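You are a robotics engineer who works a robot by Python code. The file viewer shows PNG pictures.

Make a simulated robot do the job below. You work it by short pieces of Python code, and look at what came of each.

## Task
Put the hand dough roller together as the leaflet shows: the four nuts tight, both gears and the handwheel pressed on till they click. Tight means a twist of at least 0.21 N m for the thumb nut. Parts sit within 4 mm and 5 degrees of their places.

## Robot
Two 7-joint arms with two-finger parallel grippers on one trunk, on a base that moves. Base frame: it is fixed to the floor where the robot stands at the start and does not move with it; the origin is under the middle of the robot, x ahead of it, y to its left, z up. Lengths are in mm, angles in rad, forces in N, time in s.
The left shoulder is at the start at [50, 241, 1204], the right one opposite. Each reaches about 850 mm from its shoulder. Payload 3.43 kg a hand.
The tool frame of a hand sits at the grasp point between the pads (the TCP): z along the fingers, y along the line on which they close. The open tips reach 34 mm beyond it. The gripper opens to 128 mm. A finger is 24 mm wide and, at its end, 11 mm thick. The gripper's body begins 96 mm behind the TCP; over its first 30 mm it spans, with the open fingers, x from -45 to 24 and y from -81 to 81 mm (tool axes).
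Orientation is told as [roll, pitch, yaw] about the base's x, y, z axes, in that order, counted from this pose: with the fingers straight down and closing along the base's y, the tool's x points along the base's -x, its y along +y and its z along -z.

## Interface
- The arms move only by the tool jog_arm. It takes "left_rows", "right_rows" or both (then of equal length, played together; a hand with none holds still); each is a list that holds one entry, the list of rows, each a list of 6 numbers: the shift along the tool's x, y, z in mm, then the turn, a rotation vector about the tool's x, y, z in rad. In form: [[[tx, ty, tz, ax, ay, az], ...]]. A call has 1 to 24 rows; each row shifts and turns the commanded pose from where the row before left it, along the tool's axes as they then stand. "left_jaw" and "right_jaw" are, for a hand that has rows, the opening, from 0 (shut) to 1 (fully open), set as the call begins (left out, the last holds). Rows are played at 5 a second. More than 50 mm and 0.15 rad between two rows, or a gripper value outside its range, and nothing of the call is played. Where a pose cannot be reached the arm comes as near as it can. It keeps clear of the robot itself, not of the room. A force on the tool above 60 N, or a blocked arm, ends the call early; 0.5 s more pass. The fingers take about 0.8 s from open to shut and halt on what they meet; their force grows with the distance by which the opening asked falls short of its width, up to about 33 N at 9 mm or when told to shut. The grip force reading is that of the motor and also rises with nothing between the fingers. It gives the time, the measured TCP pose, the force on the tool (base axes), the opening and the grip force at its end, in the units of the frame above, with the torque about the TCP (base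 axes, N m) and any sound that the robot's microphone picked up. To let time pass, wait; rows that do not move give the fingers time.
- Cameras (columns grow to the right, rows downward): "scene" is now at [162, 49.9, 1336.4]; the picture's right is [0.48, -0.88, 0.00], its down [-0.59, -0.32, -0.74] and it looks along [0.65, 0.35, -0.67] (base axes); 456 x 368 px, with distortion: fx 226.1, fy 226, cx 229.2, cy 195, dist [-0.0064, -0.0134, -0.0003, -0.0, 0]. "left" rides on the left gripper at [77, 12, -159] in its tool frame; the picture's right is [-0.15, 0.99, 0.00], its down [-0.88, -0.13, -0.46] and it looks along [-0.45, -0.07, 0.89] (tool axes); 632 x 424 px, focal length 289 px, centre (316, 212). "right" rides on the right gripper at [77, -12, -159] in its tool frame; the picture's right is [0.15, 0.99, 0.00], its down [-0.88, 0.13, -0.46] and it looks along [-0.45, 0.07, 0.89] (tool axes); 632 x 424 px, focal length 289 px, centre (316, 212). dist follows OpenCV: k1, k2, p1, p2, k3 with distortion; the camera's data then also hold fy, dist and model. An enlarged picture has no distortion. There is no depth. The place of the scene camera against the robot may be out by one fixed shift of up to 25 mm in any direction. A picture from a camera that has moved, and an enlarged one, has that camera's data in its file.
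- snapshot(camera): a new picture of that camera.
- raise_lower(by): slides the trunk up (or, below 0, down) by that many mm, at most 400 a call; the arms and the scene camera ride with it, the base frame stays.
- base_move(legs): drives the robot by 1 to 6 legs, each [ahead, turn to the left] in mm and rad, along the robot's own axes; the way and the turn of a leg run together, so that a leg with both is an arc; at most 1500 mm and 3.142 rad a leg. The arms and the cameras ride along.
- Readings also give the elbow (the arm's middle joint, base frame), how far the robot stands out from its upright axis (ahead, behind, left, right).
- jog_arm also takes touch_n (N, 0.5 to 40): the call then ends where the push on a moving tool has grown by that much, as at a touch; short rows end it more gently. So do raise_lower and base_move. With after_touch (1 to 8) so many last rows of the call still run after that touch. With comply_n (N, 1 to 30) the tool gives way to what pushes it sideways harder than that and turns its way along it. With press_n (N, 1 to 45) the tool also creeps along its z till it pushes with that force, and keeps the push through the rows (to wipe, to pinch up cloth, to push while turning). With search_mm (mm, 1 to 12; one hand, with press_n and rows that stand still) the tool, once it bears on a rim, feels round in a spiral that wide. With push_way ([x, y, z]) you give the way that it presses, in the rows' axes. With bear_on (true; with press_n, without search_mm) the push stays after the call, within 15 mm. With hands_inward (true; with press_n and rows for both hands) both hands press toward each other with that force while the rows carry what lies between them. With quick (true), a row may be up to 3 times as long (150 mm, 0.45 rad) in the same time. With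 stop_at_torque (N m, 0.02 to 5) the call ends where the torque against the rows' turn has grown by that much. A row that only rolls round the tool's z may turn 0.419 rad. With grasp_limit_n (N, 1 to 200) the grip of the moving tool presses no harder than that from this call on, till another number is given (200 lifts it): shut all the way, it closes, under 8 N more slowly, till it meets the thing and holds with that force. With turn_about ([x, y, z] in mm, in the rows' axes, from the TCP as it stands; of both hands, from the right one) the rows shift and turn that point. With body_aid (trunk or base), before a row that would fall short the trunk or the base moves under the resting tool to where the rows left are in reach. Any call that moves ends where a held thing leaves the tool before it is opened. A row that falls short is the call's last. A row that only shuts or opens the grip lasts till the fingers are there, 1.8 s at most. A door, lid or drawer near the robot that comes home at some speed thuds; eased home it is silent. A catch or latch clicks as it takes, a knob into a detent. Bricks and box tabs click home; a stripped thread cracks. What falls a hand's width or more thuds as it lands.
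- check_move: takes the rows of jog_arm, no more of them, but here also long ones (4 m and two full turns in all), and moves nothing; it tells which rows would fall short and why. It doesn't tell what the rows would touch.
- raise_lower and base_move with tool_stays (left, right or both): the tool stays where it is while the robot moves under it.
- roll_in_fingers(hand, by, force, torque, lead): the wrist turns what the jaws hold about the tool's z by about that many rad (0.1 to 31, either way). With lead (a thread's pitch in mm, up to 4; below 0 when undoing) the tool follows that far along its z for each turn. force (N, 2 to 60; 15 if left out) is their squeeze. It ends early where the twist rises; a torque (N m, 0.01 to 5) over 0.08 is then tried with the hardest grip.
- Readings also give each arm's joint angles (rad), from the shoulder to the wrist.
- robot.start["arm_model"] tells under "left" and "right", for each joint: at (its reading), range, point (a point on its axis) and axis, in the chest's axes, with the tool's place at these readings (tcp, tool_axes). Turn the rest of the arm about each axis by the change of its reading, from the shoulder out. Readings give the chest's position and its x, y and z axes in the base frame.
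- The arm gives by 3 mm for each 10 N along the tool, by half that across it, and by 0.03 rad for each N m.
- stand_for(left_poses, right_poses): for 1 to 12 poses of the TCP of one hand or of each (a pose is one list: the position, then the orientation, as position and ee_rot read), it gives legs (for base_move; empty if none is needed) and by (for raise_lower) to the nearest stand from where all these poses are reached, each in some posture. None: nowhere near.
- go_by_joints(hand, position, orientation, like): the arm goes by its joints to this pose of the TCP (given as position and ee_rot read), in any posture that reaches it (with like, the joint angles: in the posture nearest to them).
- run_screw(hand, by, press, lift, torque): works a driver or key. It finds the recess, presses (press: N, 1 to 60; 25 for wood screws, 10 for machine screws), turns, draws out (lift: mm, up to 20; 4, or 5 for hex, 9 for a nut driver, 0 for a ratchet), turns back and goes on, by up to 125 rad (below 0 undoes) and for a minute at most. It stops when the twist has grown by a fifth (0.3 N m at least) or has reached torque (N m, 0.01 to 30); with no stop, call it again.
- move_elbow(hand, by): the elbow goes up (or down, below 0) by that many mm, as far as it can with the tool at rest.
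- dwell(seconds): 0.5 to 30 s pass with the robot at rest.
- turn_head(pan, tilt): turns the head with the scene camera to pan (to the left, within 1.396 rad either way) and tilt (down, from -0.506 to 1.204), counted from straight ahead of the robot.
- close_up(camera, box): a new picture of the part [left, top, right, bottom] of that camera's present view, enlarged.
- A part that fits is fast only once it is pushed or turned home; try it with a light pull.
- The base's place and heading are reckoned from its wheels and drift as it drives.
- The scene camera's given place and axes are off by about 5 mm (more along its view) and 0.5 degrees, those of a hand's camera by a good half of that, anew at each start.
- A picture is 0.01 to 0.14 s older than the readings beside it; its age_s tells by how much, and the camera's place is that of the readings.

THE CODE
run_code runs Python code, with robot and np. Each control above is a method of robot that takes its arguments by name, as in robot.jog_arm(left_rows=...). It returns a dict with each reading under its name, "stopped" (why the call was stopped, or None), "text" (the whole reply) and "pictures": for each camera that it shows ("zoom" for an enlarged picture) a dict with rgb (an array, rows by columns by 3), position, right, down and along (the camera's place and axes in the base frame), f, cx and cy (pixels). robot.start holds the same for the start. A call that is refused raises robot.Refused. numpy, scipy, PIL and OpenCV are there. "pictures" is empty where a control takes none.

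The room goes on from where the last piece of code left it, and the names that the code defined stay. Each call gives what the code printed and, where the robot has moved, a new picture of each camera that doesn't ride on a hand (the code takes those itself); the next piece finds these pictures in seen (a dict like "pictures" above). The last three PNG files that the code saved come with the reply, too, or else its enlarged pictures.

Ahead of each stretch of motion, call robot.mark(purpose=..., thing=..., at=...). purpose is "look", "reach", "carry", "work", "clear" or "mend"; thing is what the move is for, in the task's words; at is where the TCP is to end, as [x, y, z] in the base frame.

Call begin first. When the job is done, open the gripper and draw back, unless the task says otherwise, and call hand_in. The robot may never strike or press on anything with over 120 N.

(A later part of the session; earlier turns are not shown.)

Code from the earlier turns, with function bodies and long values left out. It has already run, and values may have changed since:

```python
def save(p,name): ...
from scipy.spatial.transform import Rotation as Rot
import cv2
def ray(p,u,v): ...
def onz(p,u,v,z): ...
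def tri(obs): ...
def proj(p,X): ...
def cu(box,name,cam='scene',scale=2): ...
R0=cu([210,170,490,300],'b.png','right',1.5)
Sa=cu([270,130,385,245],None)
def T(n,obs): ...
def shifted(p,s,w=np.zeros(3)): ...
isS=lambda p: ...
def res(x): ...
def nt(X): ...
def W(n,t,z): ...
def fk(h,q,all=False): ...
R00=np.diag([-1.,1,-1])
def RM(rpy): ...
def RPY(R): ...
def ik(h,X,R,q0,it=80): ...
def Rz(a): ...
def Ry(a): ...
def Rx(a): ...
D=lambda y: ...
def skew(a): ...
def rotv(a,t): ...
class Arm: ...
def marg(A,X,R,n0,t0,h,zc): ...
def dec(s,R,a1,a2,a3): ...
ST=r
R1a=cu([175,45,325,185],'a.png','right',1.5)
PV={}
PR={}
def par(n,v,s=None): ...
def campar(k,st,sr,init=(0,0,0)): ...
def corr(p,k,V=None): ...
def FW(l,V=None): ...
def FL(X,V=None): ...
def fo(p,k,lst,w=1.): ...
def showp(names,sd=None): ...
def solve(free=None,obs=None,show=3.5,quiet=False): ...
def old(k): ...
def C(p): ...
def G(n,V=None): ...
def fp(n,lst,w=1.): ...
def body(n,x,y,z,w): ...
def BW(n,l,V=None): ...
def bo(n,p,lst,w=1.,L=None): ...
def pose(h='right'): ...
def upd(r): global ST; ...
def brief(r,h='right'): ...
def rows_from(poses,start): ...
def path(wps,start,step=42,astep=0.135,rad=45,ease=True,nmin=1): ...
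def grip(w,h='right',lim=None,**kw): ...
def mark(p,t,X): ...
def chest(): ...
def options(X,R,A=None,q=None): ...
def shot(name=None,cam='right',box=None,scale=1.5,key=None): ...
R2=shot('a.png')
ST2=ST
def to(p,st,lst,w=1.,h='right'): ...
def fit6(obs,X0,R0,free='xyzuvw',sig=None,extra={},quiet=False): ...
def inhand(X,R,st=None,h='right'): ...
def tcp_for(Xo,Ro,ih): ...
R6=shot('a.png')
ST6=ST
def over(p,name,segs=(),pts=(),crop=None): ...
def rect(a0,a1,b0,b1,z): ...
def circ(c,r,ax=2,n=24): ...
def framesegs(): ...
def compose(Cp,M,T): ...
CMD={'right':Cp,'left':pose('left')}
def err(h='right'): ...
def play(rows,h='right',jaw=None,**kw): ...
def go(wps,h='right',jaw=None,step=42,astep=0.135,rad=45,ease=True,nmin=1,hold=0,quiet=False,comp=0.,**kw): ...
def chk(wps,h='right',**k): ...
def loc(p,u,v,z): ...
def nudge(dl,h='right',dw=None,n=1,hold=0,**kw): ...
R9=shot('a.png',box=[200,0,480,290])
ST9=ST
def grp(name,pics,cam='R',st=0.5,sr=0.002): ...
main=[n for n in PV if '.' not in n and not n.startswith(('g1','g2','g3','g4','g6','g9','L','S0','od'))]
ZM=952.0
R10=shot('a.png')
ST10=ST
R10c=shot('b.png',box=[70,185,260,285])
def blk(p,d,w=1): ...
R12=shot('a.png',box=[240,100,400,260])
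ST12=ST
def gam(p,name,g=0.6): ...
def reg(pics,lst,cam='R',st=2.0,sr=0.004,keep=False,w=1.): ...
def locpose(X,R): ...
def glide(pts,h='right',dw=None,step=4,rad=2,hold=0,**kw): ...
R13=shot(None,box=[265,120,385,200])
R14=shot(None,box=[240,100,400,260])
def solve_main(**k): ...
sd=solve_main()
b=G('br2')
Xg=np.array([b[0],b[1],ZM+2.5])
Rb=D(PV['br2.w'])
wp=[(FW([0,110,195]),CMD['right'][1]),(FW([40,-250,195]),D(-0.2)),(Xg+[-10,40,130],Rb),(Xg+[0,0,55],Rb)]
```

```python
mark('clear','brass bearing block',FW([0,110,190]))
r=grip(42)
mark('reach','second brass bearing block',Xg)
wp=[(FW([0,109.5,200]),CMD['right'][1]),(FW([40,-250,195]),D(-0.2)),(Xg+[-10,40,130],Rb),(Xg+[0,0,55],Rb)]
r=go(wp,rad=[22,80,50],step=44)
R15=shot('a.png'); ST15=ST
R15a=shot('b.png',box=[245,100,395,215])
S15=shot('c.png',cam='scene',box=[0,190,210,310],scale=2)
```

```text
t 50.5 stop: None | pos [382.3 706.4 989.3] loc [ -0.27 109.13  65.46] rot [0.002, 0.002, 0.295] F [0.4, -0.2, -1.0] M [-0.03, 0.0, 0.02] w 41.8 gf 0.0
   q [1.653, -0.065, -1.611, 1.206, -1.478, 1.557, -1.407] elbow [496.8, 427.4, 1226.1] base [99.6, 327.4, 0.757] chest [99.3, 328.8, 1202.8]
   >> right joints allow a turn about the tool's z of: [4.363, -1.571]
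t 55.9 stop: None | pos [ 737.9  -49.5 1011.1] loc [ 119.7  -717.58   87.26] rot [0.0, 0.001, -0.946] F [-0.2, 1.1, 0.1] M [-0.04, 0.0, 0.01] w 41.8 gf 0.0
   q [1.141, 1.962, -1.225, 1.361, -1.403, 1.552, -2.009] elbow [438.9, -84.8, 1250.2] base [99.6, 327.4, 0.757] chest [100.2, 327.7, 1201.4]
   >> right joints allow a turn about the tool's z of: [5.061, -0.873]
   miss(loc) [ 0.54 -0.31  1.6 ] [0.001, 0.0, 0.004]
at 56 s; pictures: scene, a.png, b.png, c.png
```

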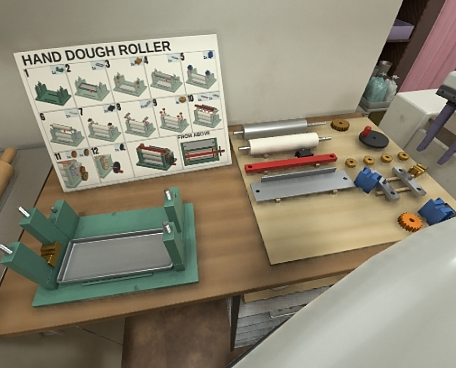

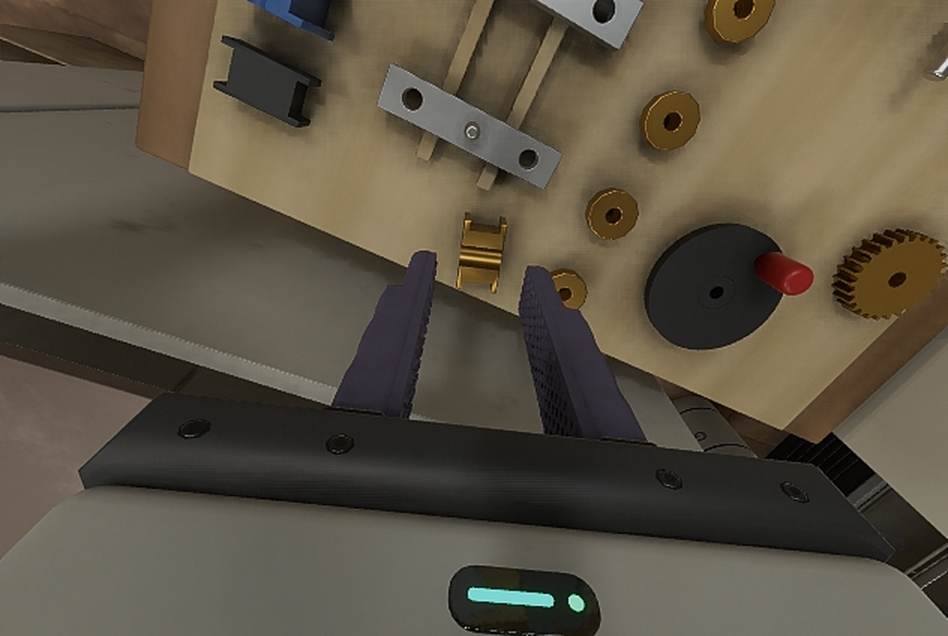

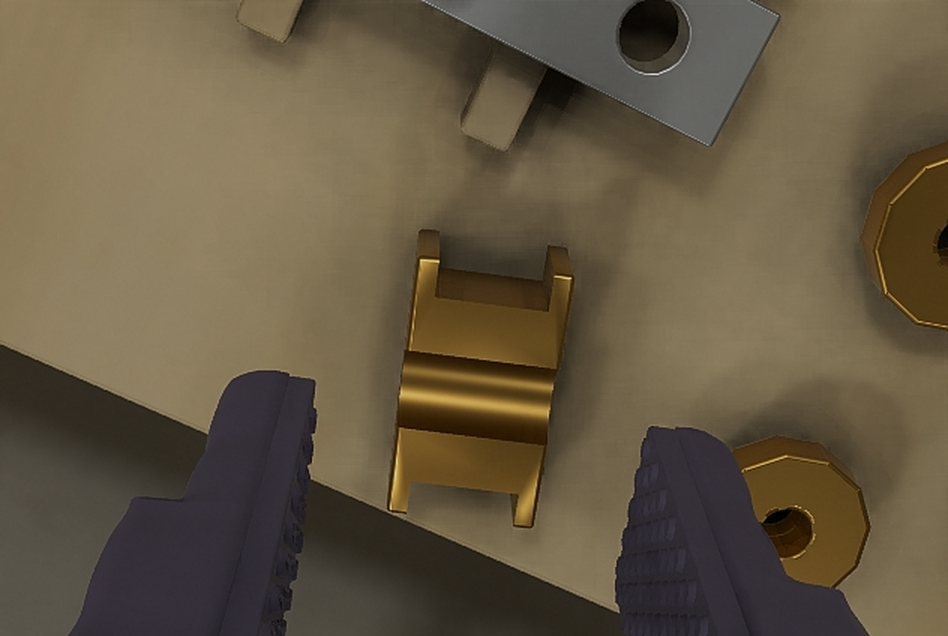

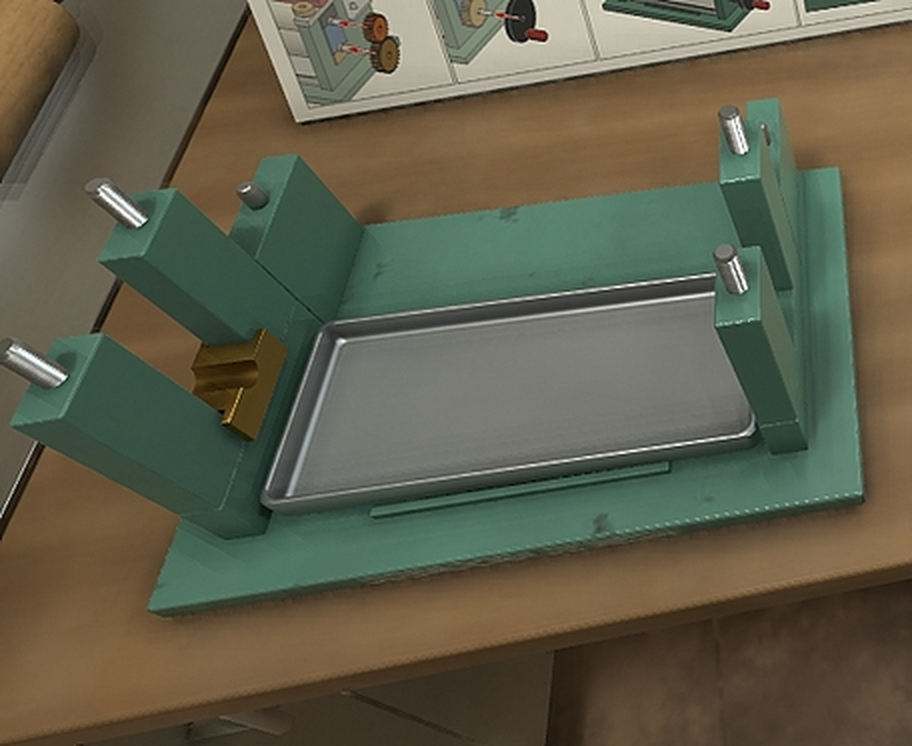

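```python
R15b=shot('a.png',box=[235,0,445,140])
R15c=shot('b.png',box=[415,130,632,260])
R15d=shot('c.png',box=[350,0,560,210])
R15e=shot(None,box=[120,0,250,100])
ob=blk(R15a,dict(FRo=(415,258),FRi=(439,261),FLi=(551,275),FLo=(575,278),cFR=(435,296),cFL=(547,311),BRo=(388,511),BRi=(407,513),BLi=(513,526),BLo=(533,527),cBR=(412,483),cBL=(519,496),FRd=(420,229),FLd=(568,247)))
X,R=fit6(ob,np.array([737.3,-49.4,935.1]),Rz(PV['br2.w']),free='xyzw',sig=[9,9,.5,.005,.005,.1]); print(X,RPY(R@R00))
Xb,wb=X,RPY(R@R00)[2]
```

```text
fit rms 1.21 d [1.75 1.46 0.28] [0.0, 0.0, 0.018] {} sd [0.132, 0.054, 0.384, 0.002]
[739.5  -49.97 935.38] [ 0.    0.   -0.93]
at 56 s; pictures: a.png, b.png, c.png
```

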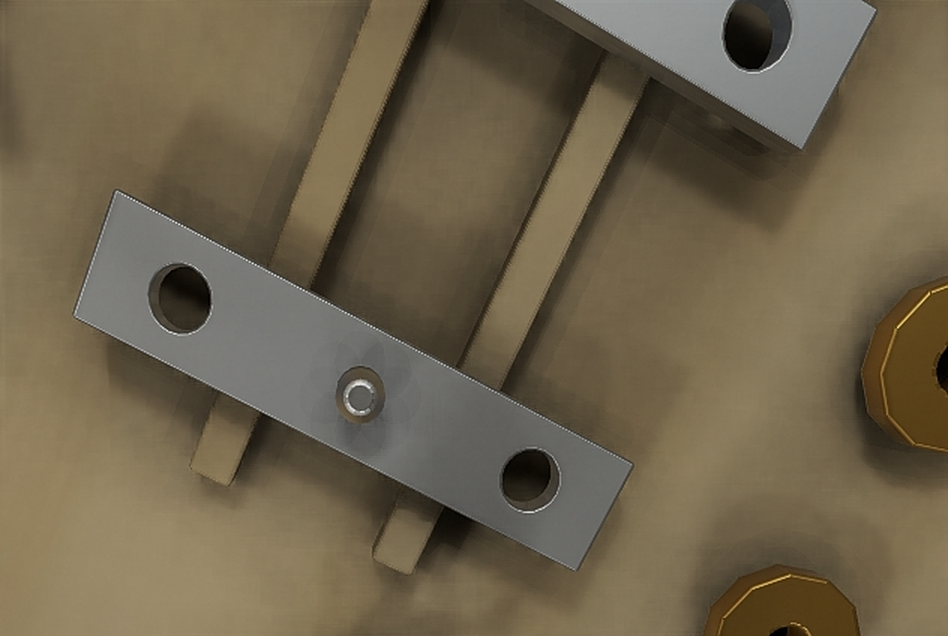

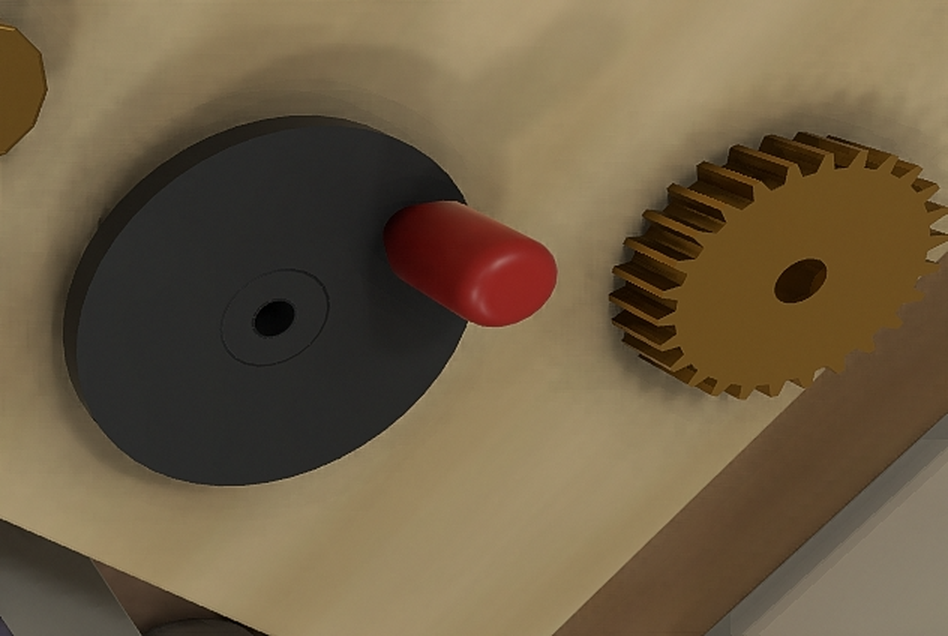

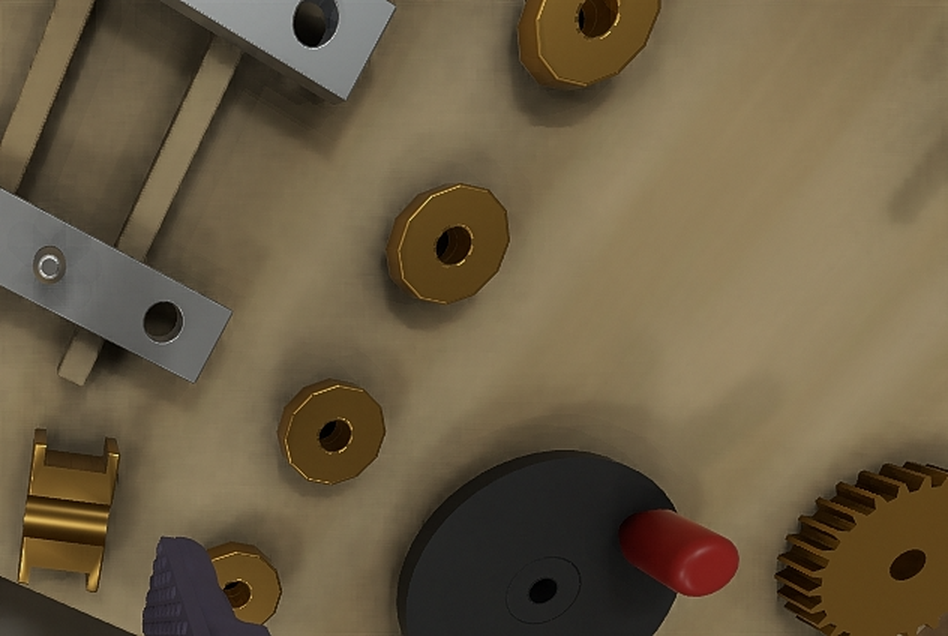

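```python
Rb=D(wb); Xg=np.array([Xb[0],Xb[1],ZM+2.0])
mark('reach','second brass bearing block',Xg)
r=go([(Xg+[0,0,25],Rb),(Xg,Rb)],step=22,rad=10)
r=grip(0)
X0,R0_=pose()
ih=(R0_.T@(np.array([Xb[0],Xb[1],935.1])-X0)*[1,0,1]+[0,-0.3,0],R00.copy()); print(ih[0])
if 22<ST['right_width']<26:
    Rfr=Rz(PV['fyaw'])
    Xh,Rh=tcp_for(FW([0,-PV['sb'],PV['zp']+9+17]),Rfr,ih); Xp,_=tcp_for(FW([0,-PV['sb'],PV['zsl']+17]),Rfr,ih)
    mark('carry','second brass bearing block',Xp)
    r=go([(X0+[0,0,110],R0_),(FW([30,-330,200]),D(0.1)),(Xh+[0,0,42],Rh),(Xh,Rh)],rad=[50,70,20],step=38)
    R16a=shot(None,box=[270,112,385,190]); gam(R16a,'a.png')
    R16b=shot(None,box=[265,155,370,250]); gam(R16b,'b.png')
    S16=shot(None,cam='scene',box=[135,165,210,250],scale=2); gam(S16,'c.png',.8)
```

```text
t 57.0 stop: None | pos [741.2 -50.9 954. ] loc [ 122.45 -719.88   30.16] rot [0.0, 0.001, -0.934] F [-0.1, -0.3, 0.4] M [-0.01, 0.03, 0.01] w 41.8 gf 0.1
   q [1.126, 1.934, -1.389, 1.358, -1.367, 1.374, -2.032] elbow [445.5, -82.1, 1243.1] base [99.6, 327.4, 0.757] chest [100.2, 327.7, 1201.4]
   >> right joints allow a turn about the tool's z of: [5.061, -0.873]
   miss(loc) [ 1.35 -1.38  0.  ] [0.001, 0.0, -0.003]
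t 58.0 stop: None | pos [741.2 -51.1 954. ] loc [ 122.39 -720.07   30.16] rot [0.0, 0.001, -0.934] F [-0.2, 0.5, 0.2] M [-0.02, 0.01, 0.03] w 23.6 gf 33.0
   q [1.126, 1.934, -1.389, 1.358, -1.367, 1.374, -2.032] elbow [445.5, -82.1, 1243.1] base [99.6, 327.4, 0.757] chest [100.2, 327.7, 1201.4]
   >> right joints allow a turn about the tool's z of: [5.061, -0.873]
[ 1.9 -0.3 18.9]
t 62.4 stop: stopped in row 20 (right hand): the held thing left the tool; the commanded pose is now the measured one | pos [ 473.4  437.3 1120.6] loc [   8.49 -174.84  196.76] rot [-0.007, 0.002, 0.242] F [-0.5, -0.1, -0.6] M [0.01, 0.01, 0.01] w 0.0 gf 22.3
   q [-0.545, 2.45, 0.923, 2.087, -0.862, 1.358, -1.569] elbow [530.8, 147.4, 1408.8] base [99.6, 327.2, 0.757] chest [99.1, 326.8, 1202.3]
   >> right joints allow a turn about the tool's z of: [4.712, -1.571]
   >> heard: thud
   >> stopped in row 20 (right hand): the held thing left the tool; the commanded pose is now the measured one
   miss(loc) [  6.59 -65.18  40.19] [-0.007, 0.002, -0.054]
at 62 s; pictures: scene, a.png, b.png, c.png
```

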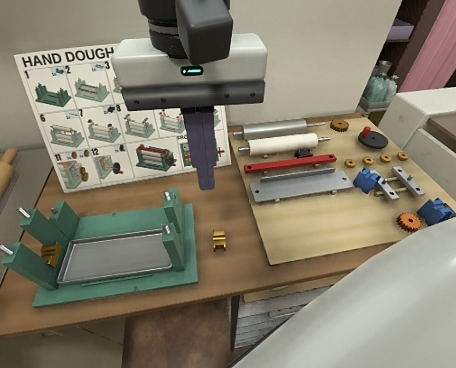

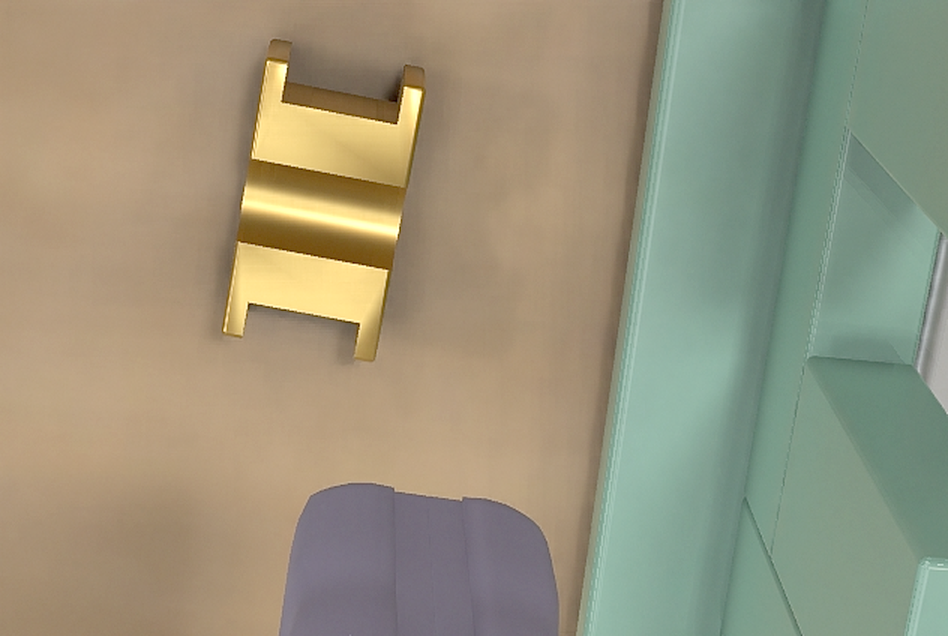

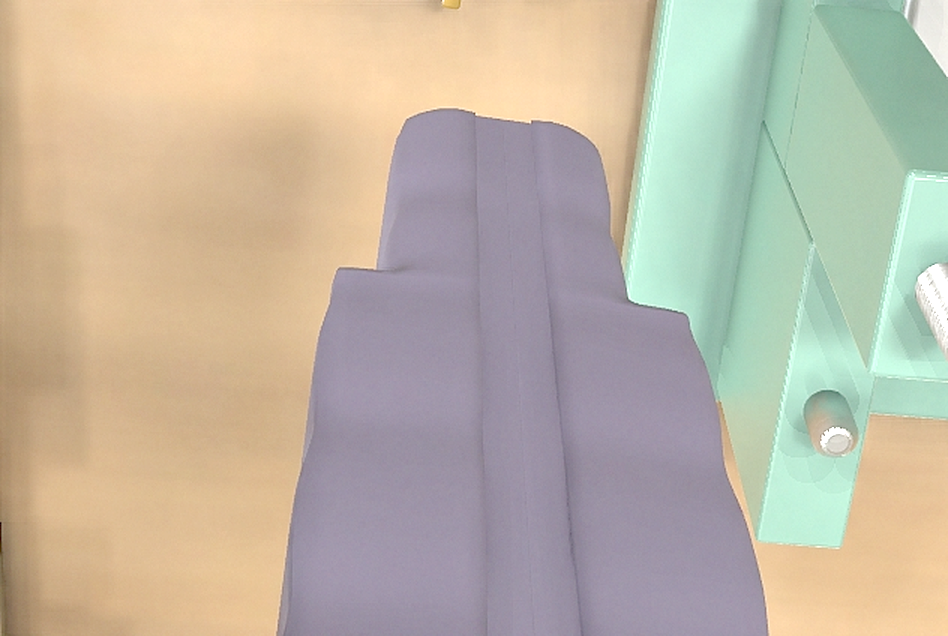

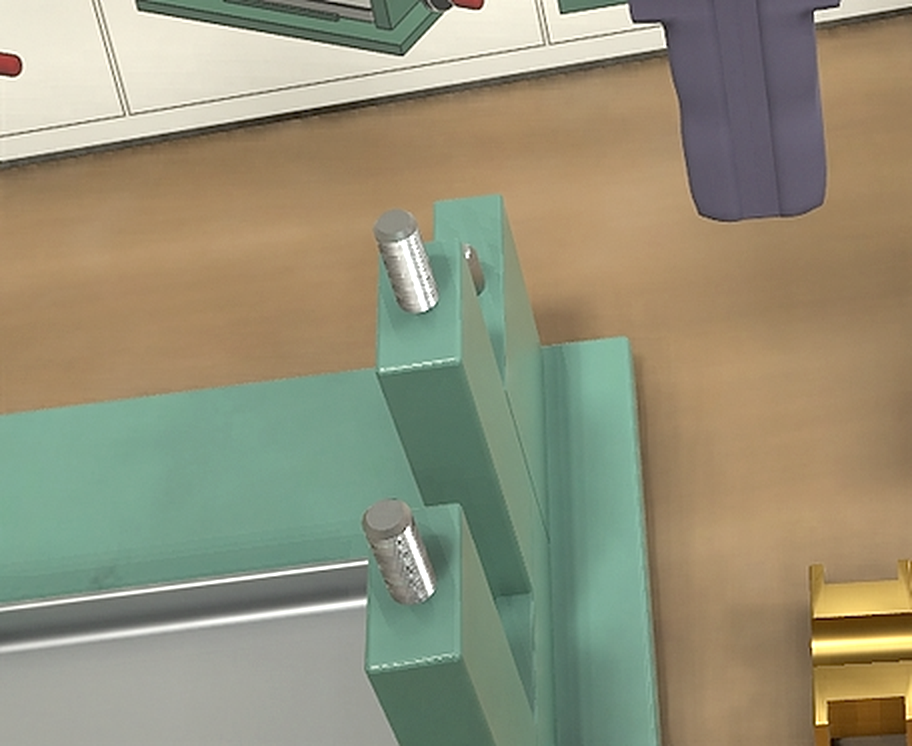

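```python
R17=shot('a.png',box=[270,105,370,175])
S17=shot('b.png',cam='scene',box=[190,215,250,265],scale=2)
upd(robot.dwell(seconds=0.5)) if False else None
print(ST['right_position'],CMD['right'][0])
```

```text
[473.4, 437.3, 1120.6] [ 473.4  437.3 1120.6]
at 62 s; pictures: a.png, b.png
```

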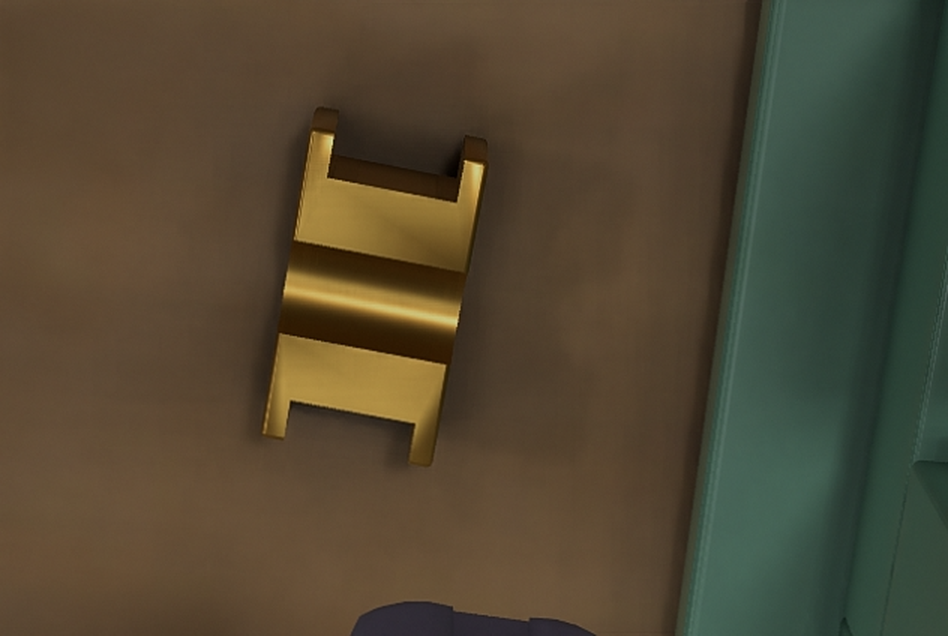

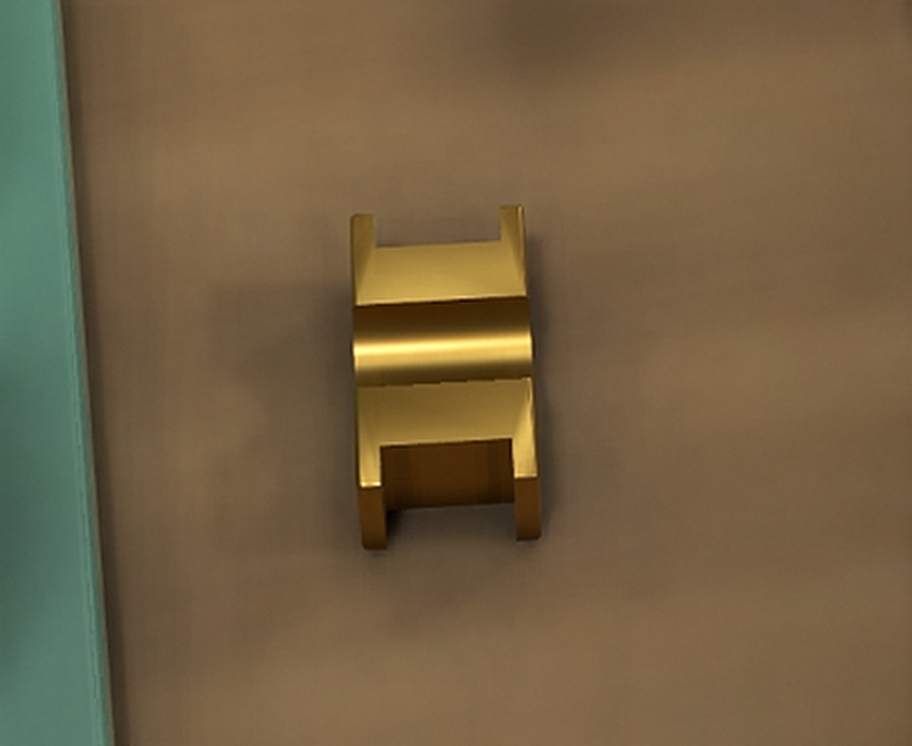

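```python
ob=blk(R17,dict(FRo=(310,129),FRi=(335,133),FLi=(464,160),FLo=(488,164),cFR=(327,178),cFL=(457,203),BRo=(262,434),BRi=(284,439),BLi=(410,463),BLo=(432,467),cBR=(290,401),cBL=(415,424),FRd=(315,106),FLd=(488,139)))
ob+=blk(S17,dict(FLo=(359,486),FLi=(383,485),FRi=(514,477),FRo=(540,476),cFL=(380,446),cFR=(512,438),BLo=(350,214),BLi=(374,213),BRi=(500,207),BRo=(524,206),FLd=(362,549),FRd=(541,540)),.5)
X,R=fit6(ob,FW([0,-190,5]),Rz(0.22),free='xyzw'); print(X,RPY(R@R00)); locpose(X,R)
Xb,wb=X,RPY(R@R00)[2]
Rb=D(wb); Xg=np.array([Xb[0],Xb[1],Xb[2]+19])
chk([(Xg+[0,0,60],Rb),(Xg,Rb),(Xg+[0,0,185],Rb),(Xh+[0,0,42],Rh),(Xh,Rh),(Xp,Rh)])
for X_ in (Xg,Xh+[0,0,42],Xp): print(options(X_,Rh))
```

```text
fit rms 3.4 d [7.53 4.52 0.18] [0.0, 0.0, -0.02] {} sd [0.089, 0.044, 0.285, 0.002]
  off ('-bL,bW,0', 359, 486) [-7.65  1.34]
  off ('-bL,bG,0', 383, 485) [-7.39  1.09]
  off ('-bL,-bG,0', 514, 477) [-6.38  1.04]
  off ('-bL,-bW,0', 540, 476) [-7.17  0.8 ]
  off ('-bC,bG,0', 380, 446) [-6.38  1.03]
  off ('-bC,-bG,0', 512, 438) [-6.42  1.04]
  off ('bL,bW,0', 350, 214) [-5.87  0.56]
  off ('bL,bG,0', 374, 213) [-6.33  0.4 ]
  off ('bL,-bG,0', 500, 207) [-6.67 -0.2 ]
  off ('bL,-bW,0', 524, 206) [-7.17 -0.36]
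  off ('-bL,bW,-bH', 362, 549) [-5.54 -0.44]
  off ('-bL,-bW,-bH', 541, 540) [-6.64 -1.39]
[476.06 426.38 929.02] [0.  0.  0.2]
loc [   7.85 -186.06    5.18] rot [0.0, 0.0, -0.095]
14 rows: every row is in reach
near [-0.91, 2.46, 0.75, 2.26, -1.37, 1.0, -1.38] best 0.26 [2.16, 0.74, -2.31, 2.26, -1.41, 1.07, -1.36]
near [1.74, 0.57, -1.24, 1.94, -1.27, 1.9, -1.24] best 0.57 [2.37, 0.55, -1.98, 1.94, -0.92, 1.42, -1.48]
near [1.3, 0.59, -1.19, 2.07, -1.66, 1.88, -1.25] best 0.44 [2.13, 0.53, -2.1, 2.07, -1.24, 1.17, -1.33]
at 62 s; pictures: scene
```

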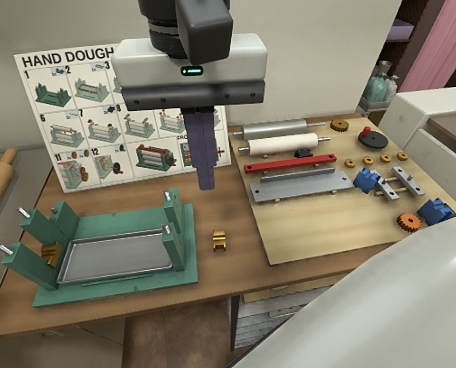

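```python
Rb=D(PV['fyaw']-0.03); Xg=FW([8.0,-204,0]); Xg[2]=947.5
mark('mend','second brass bearing block',Xg)
r=go([(Xg+[0,0,110],Rb),(Xg+[0,0,30],Rb)],step=26,rad=25,jaw=74)
R18=shot('a.png',box=[220,100,440,250])
S18=shot('b.png',cam='scene',box=[130,120,290,270],scale=2)
```

```text
t 64.3 stop: None | pos [481.1 408.2 977.3] loc [   7.37 -204.92   53.46] rot [-0.005, 0.002, 0.267] F [-0.3, -0.5, -0.1] M [-0.03, -0.02, -0.01] w 73.9 gf 0.1
   q [-0.803, 2.365, 0.744, 2.304, -1.299, 1.072, -1.414] elbow [569.1, 160.1, 1353.2] base [99.6, 327.4, 0.757] chest [100.5, 328.4, 1203.9]
   >> right joints allow a turn about the tool's z of: [4.538, -1.571]
   miss(loc) [-0.63 -0.92 -0.2 ] [-0.005, 0.002, 0.001]
at 64 s; pictures: scene, a.png, b.png
```

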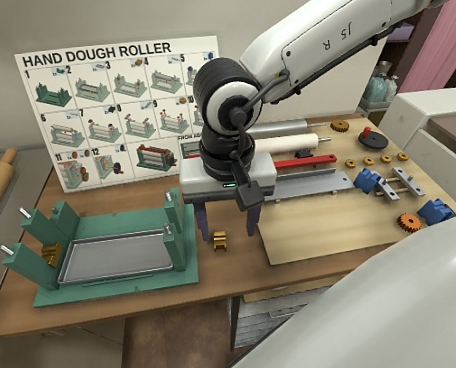

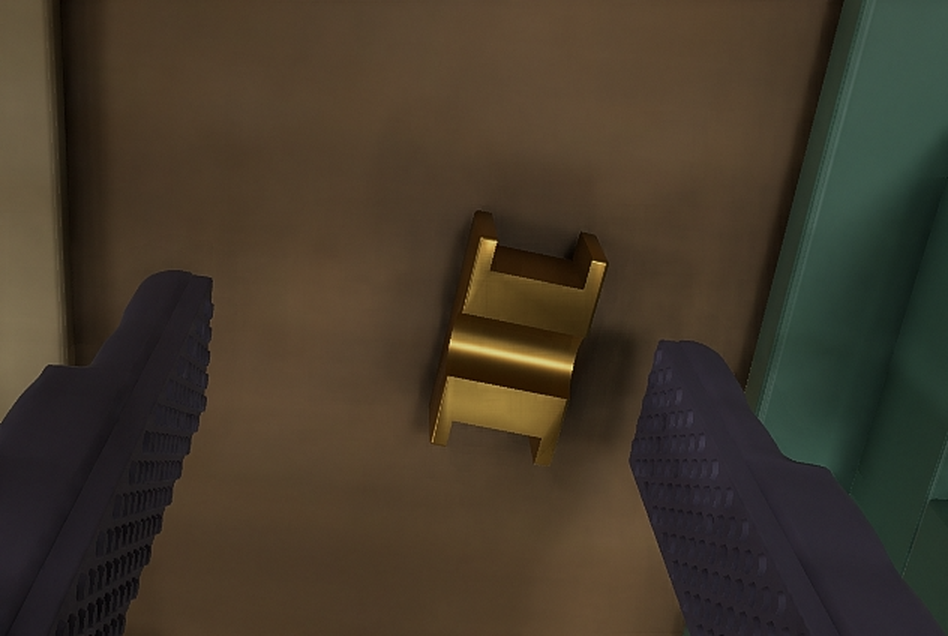

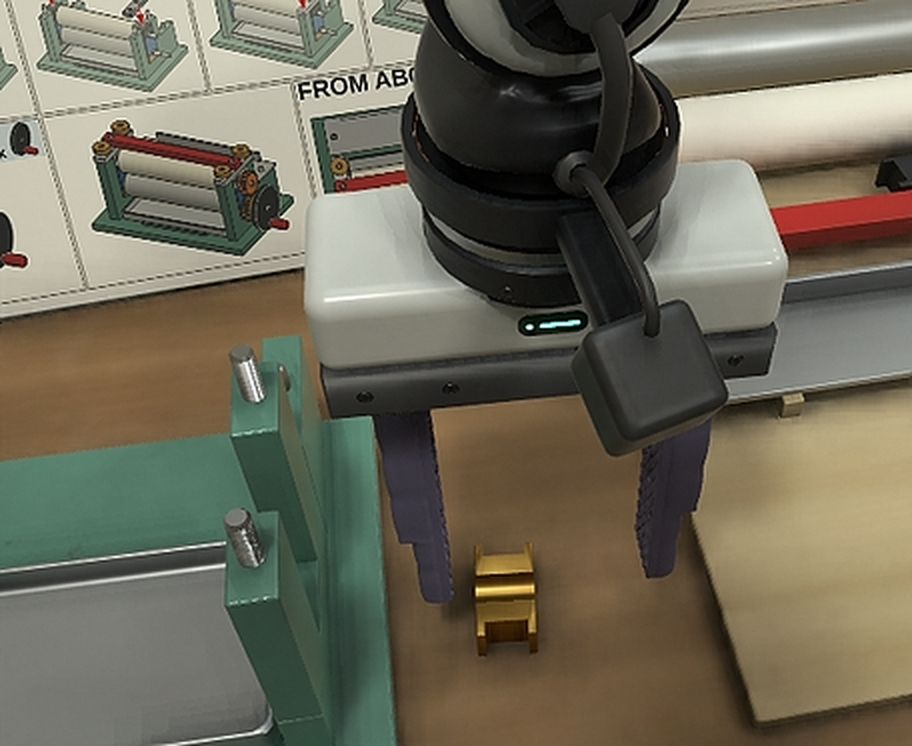

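```python
ob=blk(R18,dict(FRo=(481,237),FRi=(498,241),FLi=(592,260),FLo=(608,264),cFR=(490,270),cFL=(583,290),BRo=(431,443),BRi=(446,446),BLi=(535,463),BLo=(550,466),cBR=(451,420),cBL=(541,438),FRd=(476,210),FLd=(595,235)))
X,R=fit6(ob,Xb,Rz(wb),free='xyzw'); l,w=locpose(X,R); print(X)
Xg=FW([l[0],-201,0]); Xg[2]=X[2]+18
r=go([(Xg,Rb)],step=12,comp=0.5,touch_n=5)
r=grip(0)
R19=shot('a.png',box=[250,150,385,240]); ST19=ST; zb=X[2]
```

```text
fit rms 0.86 d [ 0.15 -1.46 -3.4 ] [0.0, 0.0, -0.002] {} sd [0.2, 0.11, 0.556, 0.003]
loc [   7.86 -187.54    1.77] rot [0.0, 0.0, -0.097]
[476.5  424.97 925.61]
t 65.9 stop: None | pos [482.8 412.5 943.6] loc [  10.25 -201.3    19.76] rot [-0.005, 0.002, 0.268] F [-1.4, -1.1, 2.6] M [0.12, 0.04, 0.04] w 74.0 gf 0.0
   q [-0.89, 2.41, 0.702, 2.285, -1.395, 0.99, -1.367] elbow [581.0, 180.3, 1343.9] base [99.6, 327.4, 0.757] chest [100.4, 328.4, 1204.0]
   >> right joints allow a turn about the tool's z of: [4.363, -1.571]
   miss(loc) [ 2.39 -0.3  -0.01] [-0.005, 0.002, 0.002]
t 67.1 stop: None | pos [482.7 413.  943.6] loc [  10.3  -200.8    19.76] rot [-0.001, 0.002, 0.265] F [0.4, 0.3, 3.4] M [-0.04, 0.03, 0.02] w 23.7 gf 33.2
   q [-0.89, 2.41, 0.702, 2.285, -1.396, 0.988, -1.367] elbow [581.0, 180.3, 1343.9] base [99.6, 327.4, 0.757] chest [100.3, 328.4, 1204.0]
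   >> right joints allow a turn about the tool's z of: [4.363, -1.571]
at 67 s; pictures: scene, a.png
```

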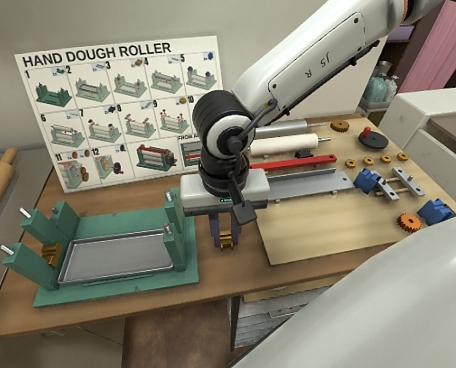

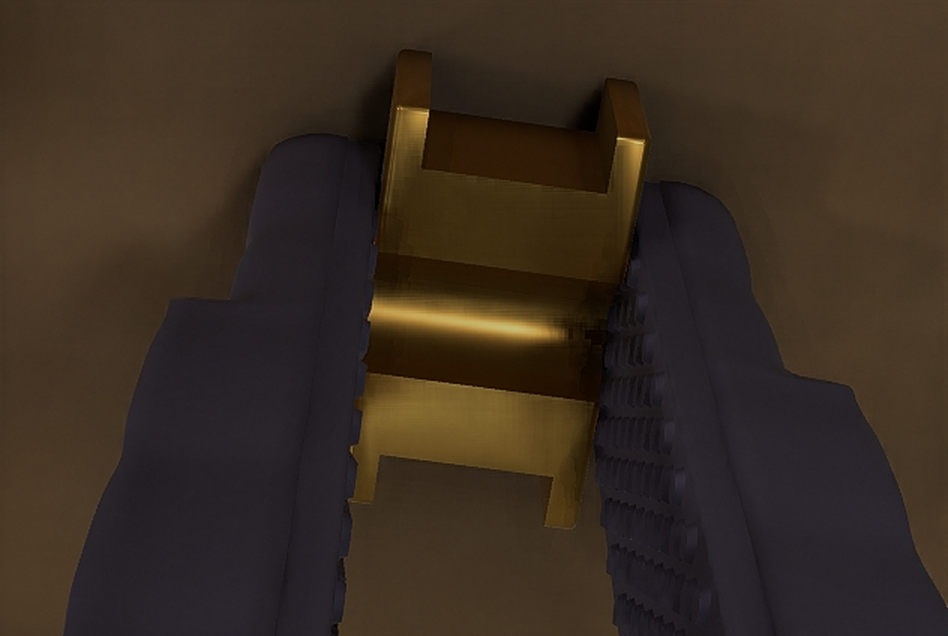

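```python
ob=blk(R19,dict(FRo=(393,105),FRi=(429,109),FLi=(615,138),FLo=(650,141),cFR=(422,169),cFL=(607,193),BRi=(374,503),BLi=(544,526),BLo=(577,528),cBR=(380,455),cBL=(553,477),FRd=(399,48),FLd=(637,80)))
X,R=fit6(ob,pose()[0]-[0,0,17],Rz(0.265),sig=[9,9,2,.005,.005,.1])
ih=inhand(X,R); print(ih[0],Rot.from_matrix(ih[1]@R00).as_rotvec().round(3).tolist())
ih=(ih[0],R00.copy()); Rfr=Rz(PV['fyaw'])
Xh,Rh=tcp_for(FW([0,-PV['sb'],PV['zp']+9+17]),Rfr,ih); Xp,_=tcp_for(FW([0,-PV['sb'],PV['zsl']+17]),Rfr,ih)
X0,R0_=CMD['right']
wp=[(FW([8,-200,178]),Rh),(Xh+[0,0,24],Rh),(Xh,Rh)]
r=chk(wp+[(Xp,Rh)],step=28,rad=[35,12,1])
if 'every row' in r['text']:
    mark('carry','second brass bearing block',Xp)
    r=go(wp,rad=[35,12],step=28)
    R16a=shot(None,box=[270,112,385,190]); gam(R16a,'a.png')
    R16b=shot(None,box=[265,155,370,250]); gam(R16b,'b.png')
    S16=shot(None,cam='scene',box=[135,165,210,250],scale=2); gam(S16,'c.png',.8)
```

```text
fit rms 1.1 d [-4.73  0.83  1.16] [0.002, 0.019, 0.003] {} sd [0.138, 0.042, 0.343, 0.003, 0.005, 0.002]
[ 4.7   0.85 15.85] [-0.003, 0.017, -0.003]
14 rows: every row is in reach
t 69.8 stop: None | pos [ 451.3  497.9 1077.9] loc [   5.   -110.43  154.06] rot [0.002, -0.002, 0.296] F [-0.1, 0.6, -1.3] M [-0.02, -0.03, -0.01] w 23.8 gf 33.0
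   q [-0.901, 2.559, 1.182, 2.012, -1.063, 1.365, -1.414] elbow [564.9, 225.9, 1363.6] base [99.6, 327.4, 0.757] chest [98.1, 329.2, 1204.3]
   >> right joints allow a turn about the tool's z of: [4.363, -1.571]
   miss(loc) [0.3  0.38 0.55] [0.002, -0.002, 0.0]
at 70 s; pictures: scene, a.png, b.png, c.png
```

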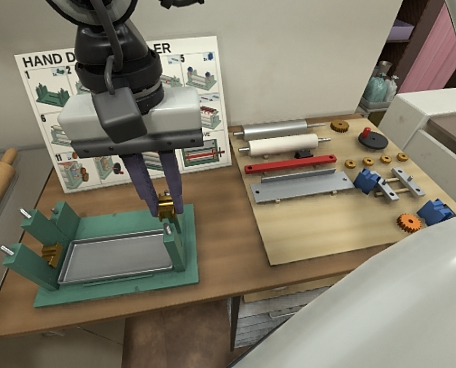

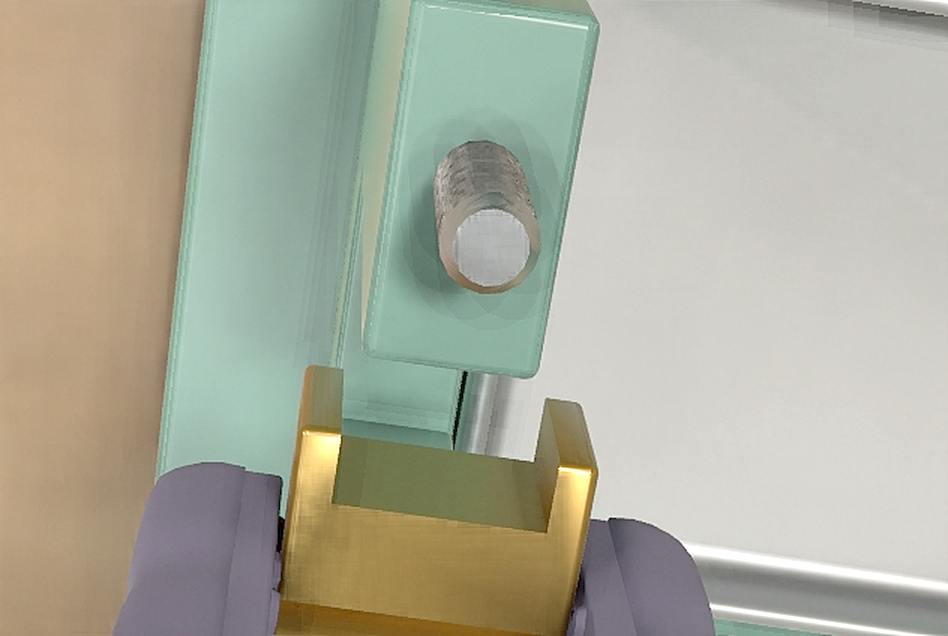

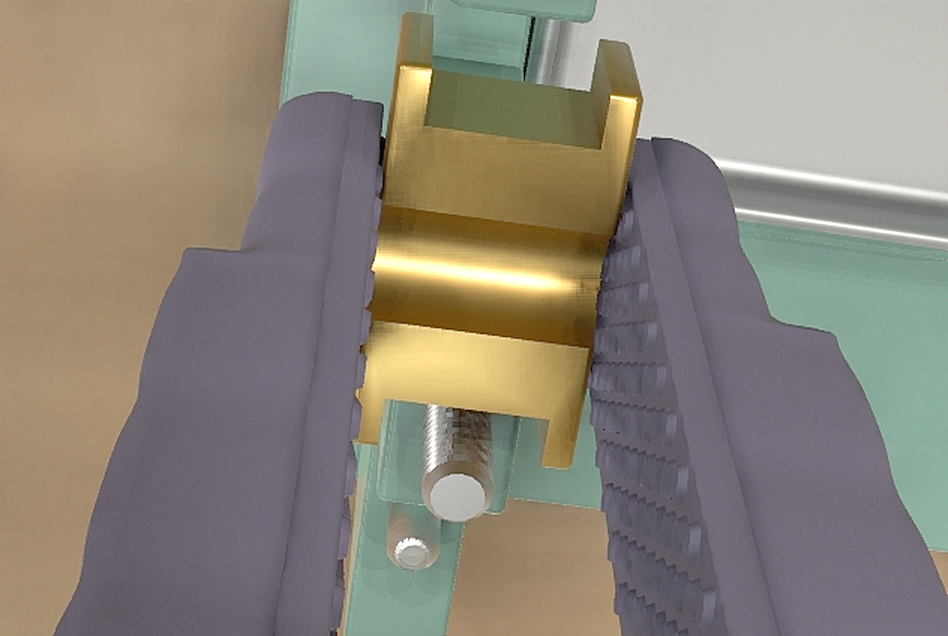

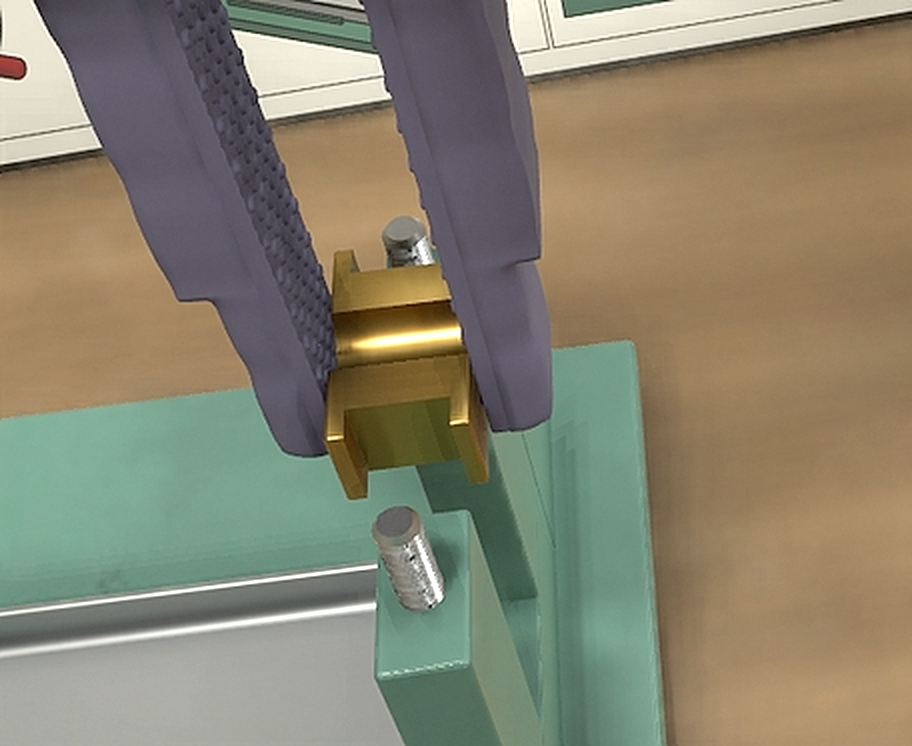

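```python
def camB(p):
    B=np.array([p['right'],p['down'],p['along']],float).T; u,_,vt=np.linalg.svd(B); return u@vt
ms=[]
for p,s in ((R2,ST2),(R6,ST6),(R9,ST9),(R10,ST10),(R12,ST12),(R15,ST15),(R19,ST19),(R16a,ST)):
    X,R=np.array(s['right_position']),RM(s['right_ee_rot']); ms.append(np.r_[R.T@(p['position']-X),Rot.from_matrix(R.T@camB(p)).as_rotvec()]); print(ms[-1][:3],ms[-1][3:].round(4).tolist())
mm=np.median(ms,0); MT=(mm[:3],Rot.from_rotvec(mm[3:]).as_matrix())
def toolof(p):
    R=camB(p)@MT[1].T; return np.array(p['position'])-R@MT[0],R
def toolof_c(p):
    """tool pose that goes with the corrected (registered) picture"""
    X,R=toolof(p); c0,c1=corr(p,'R'),C(p); dR=camB(c1)@camB(c0).T
    return c1['position']+dR@(X-c0['position']),dR@R
def inh(X,R,p):
    Xt,Rt=toolof_c(p); d=Rt.T@(X-Xt); print('in hand',d,Rot.from_matrix(Rt.T@R@R00).as_rotvec().round(3).tolist()); return d,Rt.T@R
reg([R16a,R16b],[(R16a,'-a2,RI,zp',601,18),(R16a,'-a1,RO,zp',360,355),(R16a,'-a1,RI,zp',537,380),(R16a,'-sa,-sb,zs',490,247),(R16b,'sa,-sb,zs',457,497),(R16b,'ap,-sb,zpin',412,551),(R16b,'a2,RO,zp',377,500),(R16b,'a2,RI,zp',505,517)],w=.6)
reg([S16],[(S16,'-sa,-sb,zs',397,523),(S16,'sa,-sb,zs',404,230),(S16,'-a2,RI,zp',374,678),(S16,'-a2,RO,zp',472,667),(S16,'-a1,RO,zp',469,510),(S16,'ab2,-br,0',634,341),(S16,'a1,RO,zsl',535,598)],cam='S1',w=.6)
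ob=blk(R16b,dict(FRo=(398,65),FRi=(433,69),FLi=(608,94),FLo=(643,99),cFR=(426,126),cFL=(601,150),BRi=(378,445),BLi=(540,467),BLo=(570,469),cBR=(384,399),cBL=(549,418),FRd=(404,11),FLd=(629,42)),.6)+blk(S16,dict(FLo=(325,440),FRo=(470,423),FLd=(347,500),FRd=(490,482),BLo=(333,252),BLi=(353,250),cFL=(343,410),cFR=(451,398)),.4)
X,R=fit6(ob,FW([0,-110,138]),Rz(PV['fyaw']),sig=[9,9,9,.01,.01,.1]); l,w=locpose(X,R); ih=inh(X,R,R16b)
print('tool by picture',FL(toolof(R16b)[0]),'by ST',FL(pose()[0]),'cmd',FL(CMD['right'][0]))
```

```text
[  77.11  -11.56 -159.03] [-0.3892, -0.3385, 1.3918]
[  78.1   -11.03 -161.09] [-0.3902, -0.3349, 1.3951]
[  77.18  -11.22 -158.69] [-0.3927, -0.3357, 1.3958]
[  78.06  -10.94 -157.89] [-0.3886, -0.3361, 1.3985]
[  77.92  -10.39 -159.74] [-0.3921, -0.3367, 1.3971]
[  77.29  -12.92 -158.82] [-0.3897, -0.3359, 1.3968]
[  80.    -10.86 -158.93] [-0.3897, -0.3353, 1.3946]
[  78.63  -10.   -159.38] [-0.3889, -0.3356, 1.3937]
rms 1.21
h23 cam shift loc [ 1.37 -1.5  -1.39] rot [-0.0042, -0.0032, -0.0019]
rms 0.83
h24 cam shift loc [ 0.85  0.03 -1.23] rot [0.0016, -0.0001, -0.0026]
fit rms 0.66 d [ 3.72 -0.83  0.  ] [-0.001, 0.01, 0.0] {} sd [0.149, 0.059, 0.339, 0.006, 0.005, 0.003]
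loc [   3.72 -110.83  138.  ] rot [-0.001, 0.01, 0.0]
in hand [ 2.77  0.64 15.34] [-0.001, 0.016, 0.002]
tool by picture [   4.27 -109.45  154.41] by ST [   5.   -110.43  154.06] cmd [   4.7  -110.81  153.52]
at 70 s; pictures: none, as the robot has not moved
```

```python
s=robot.start; X,R=np.array(s['right_position']),RM(s['right_ee_rot']); print(R.T@(R0['position']-X),Rot.from_matrix(R.T@camB(R0)).as_rotvec().round(4).tolist())
X,R=np.array([359.1,595.4,1234.2]),RM([0,0,0.76]); print(R.T@(R1a['position']-X),Rot.from_matrix(R.T@camB(R1a)).as_rotvec().round(4).tolist())
t=shot(None,box=[270,112,385,190]); gam(t,'a.png'); print(t['position'],R16a['position'],R16b['position'])
def shiftof(p,q,roi=None):
    a,b=[cv2.cvtColor(np.asarray(x['rgb']).astype('uint8'),cv2.COLOR_RGB2GRAY).astype('float32') for x in (p,q)]
    if roi: a,b=[x[roi[1]:roi[3],roi[0]:roi[2]] for x in (a,b)]
    return cv2.phaseCorrelate(a,b,cv2.createHanningWindow(a.shape[::-1],cv2.CV_32F))
print(shiftof(R16a,t,(330,0,650,360)))
r=robot.check_move(right_rows=[[[0,0,0,0,0,0]]]); print(r.keys())
```

```text
[  77.4  -12.2 -157.6] [-0.3913, -0.3347, 1.3953]
[  78.44  -11.26 -160.2 ] [-0.3911, -0.3361, 1.3955]
[ 378.8  465.  1237.1] [ 378.8  465.  1237.1] [ 378.8  465.  1237.1]
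((0.00615342132459773, 0.007486838804737772), 0.8483850987752278)
dict_keys(['stopped', 'text', 'every row is in reach', 'pictures'])
at 70 s; pictures: scene, a.png
```

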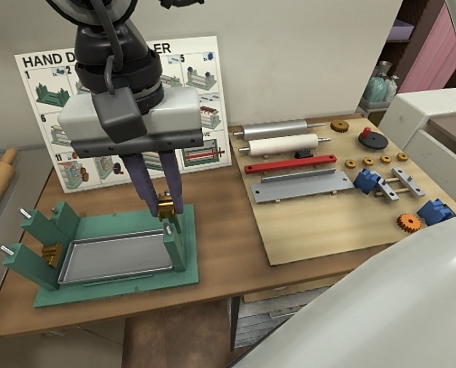

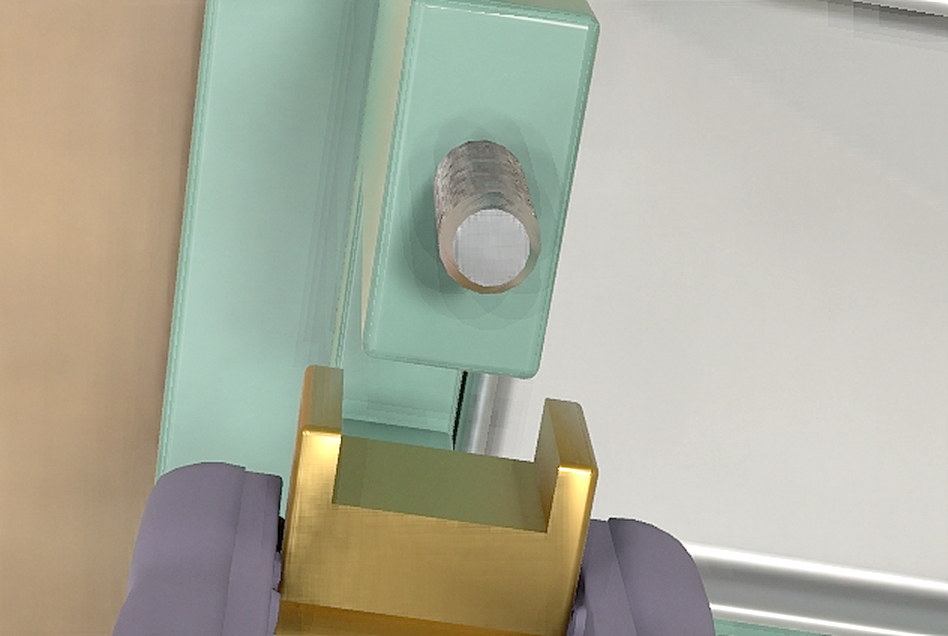

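```python
MT=(np.array([77.6,-11.5,-159.]),Rot.from_rotvec([-0.3903,-0.3358,1.3955]).as_matrix())
r=glide([(-3.7,0.8,-3),(-3.7,0.8,-17)],touch_n=4,step=3.5)
R20=shot(None,box=[270,112,385,190]); gam(R20,'a.png')
print('tool by picture',FL(toolof(R20)[0]))
```

```text
t 71.3 stop: None | pos [ 447.8  497.  1059.5] loc [   1.39 -110.27  135.66] rot [0.002, -0.002, 0.296] F [0.4, -0.4, -1.4] M [0.0, -0.01, 0.01] w 23.8 gf 33.1
   q [-0.932, 2.564, 1.169, 2.039, -1.103, 1.332, -1.384] elbow [567.2, 227.3, 1357.0] base [99.6, 327.4, 0.757] chest [99.5, 328.2, 1203.7]
   >> right joints allow a turn about the tool's z of: [4.363, -1.571]
   moved(loc) [ -3.61   0.16 -18.4 ] [0.0, 0.0, 0.0] F loc [ 0.27 -0.5  -1.4 ] M loc [-0.   -0.01  0.01]
tool by picture [   0.73 -109.6   136.88]
at 71 s; pictures: scene, a.png
```

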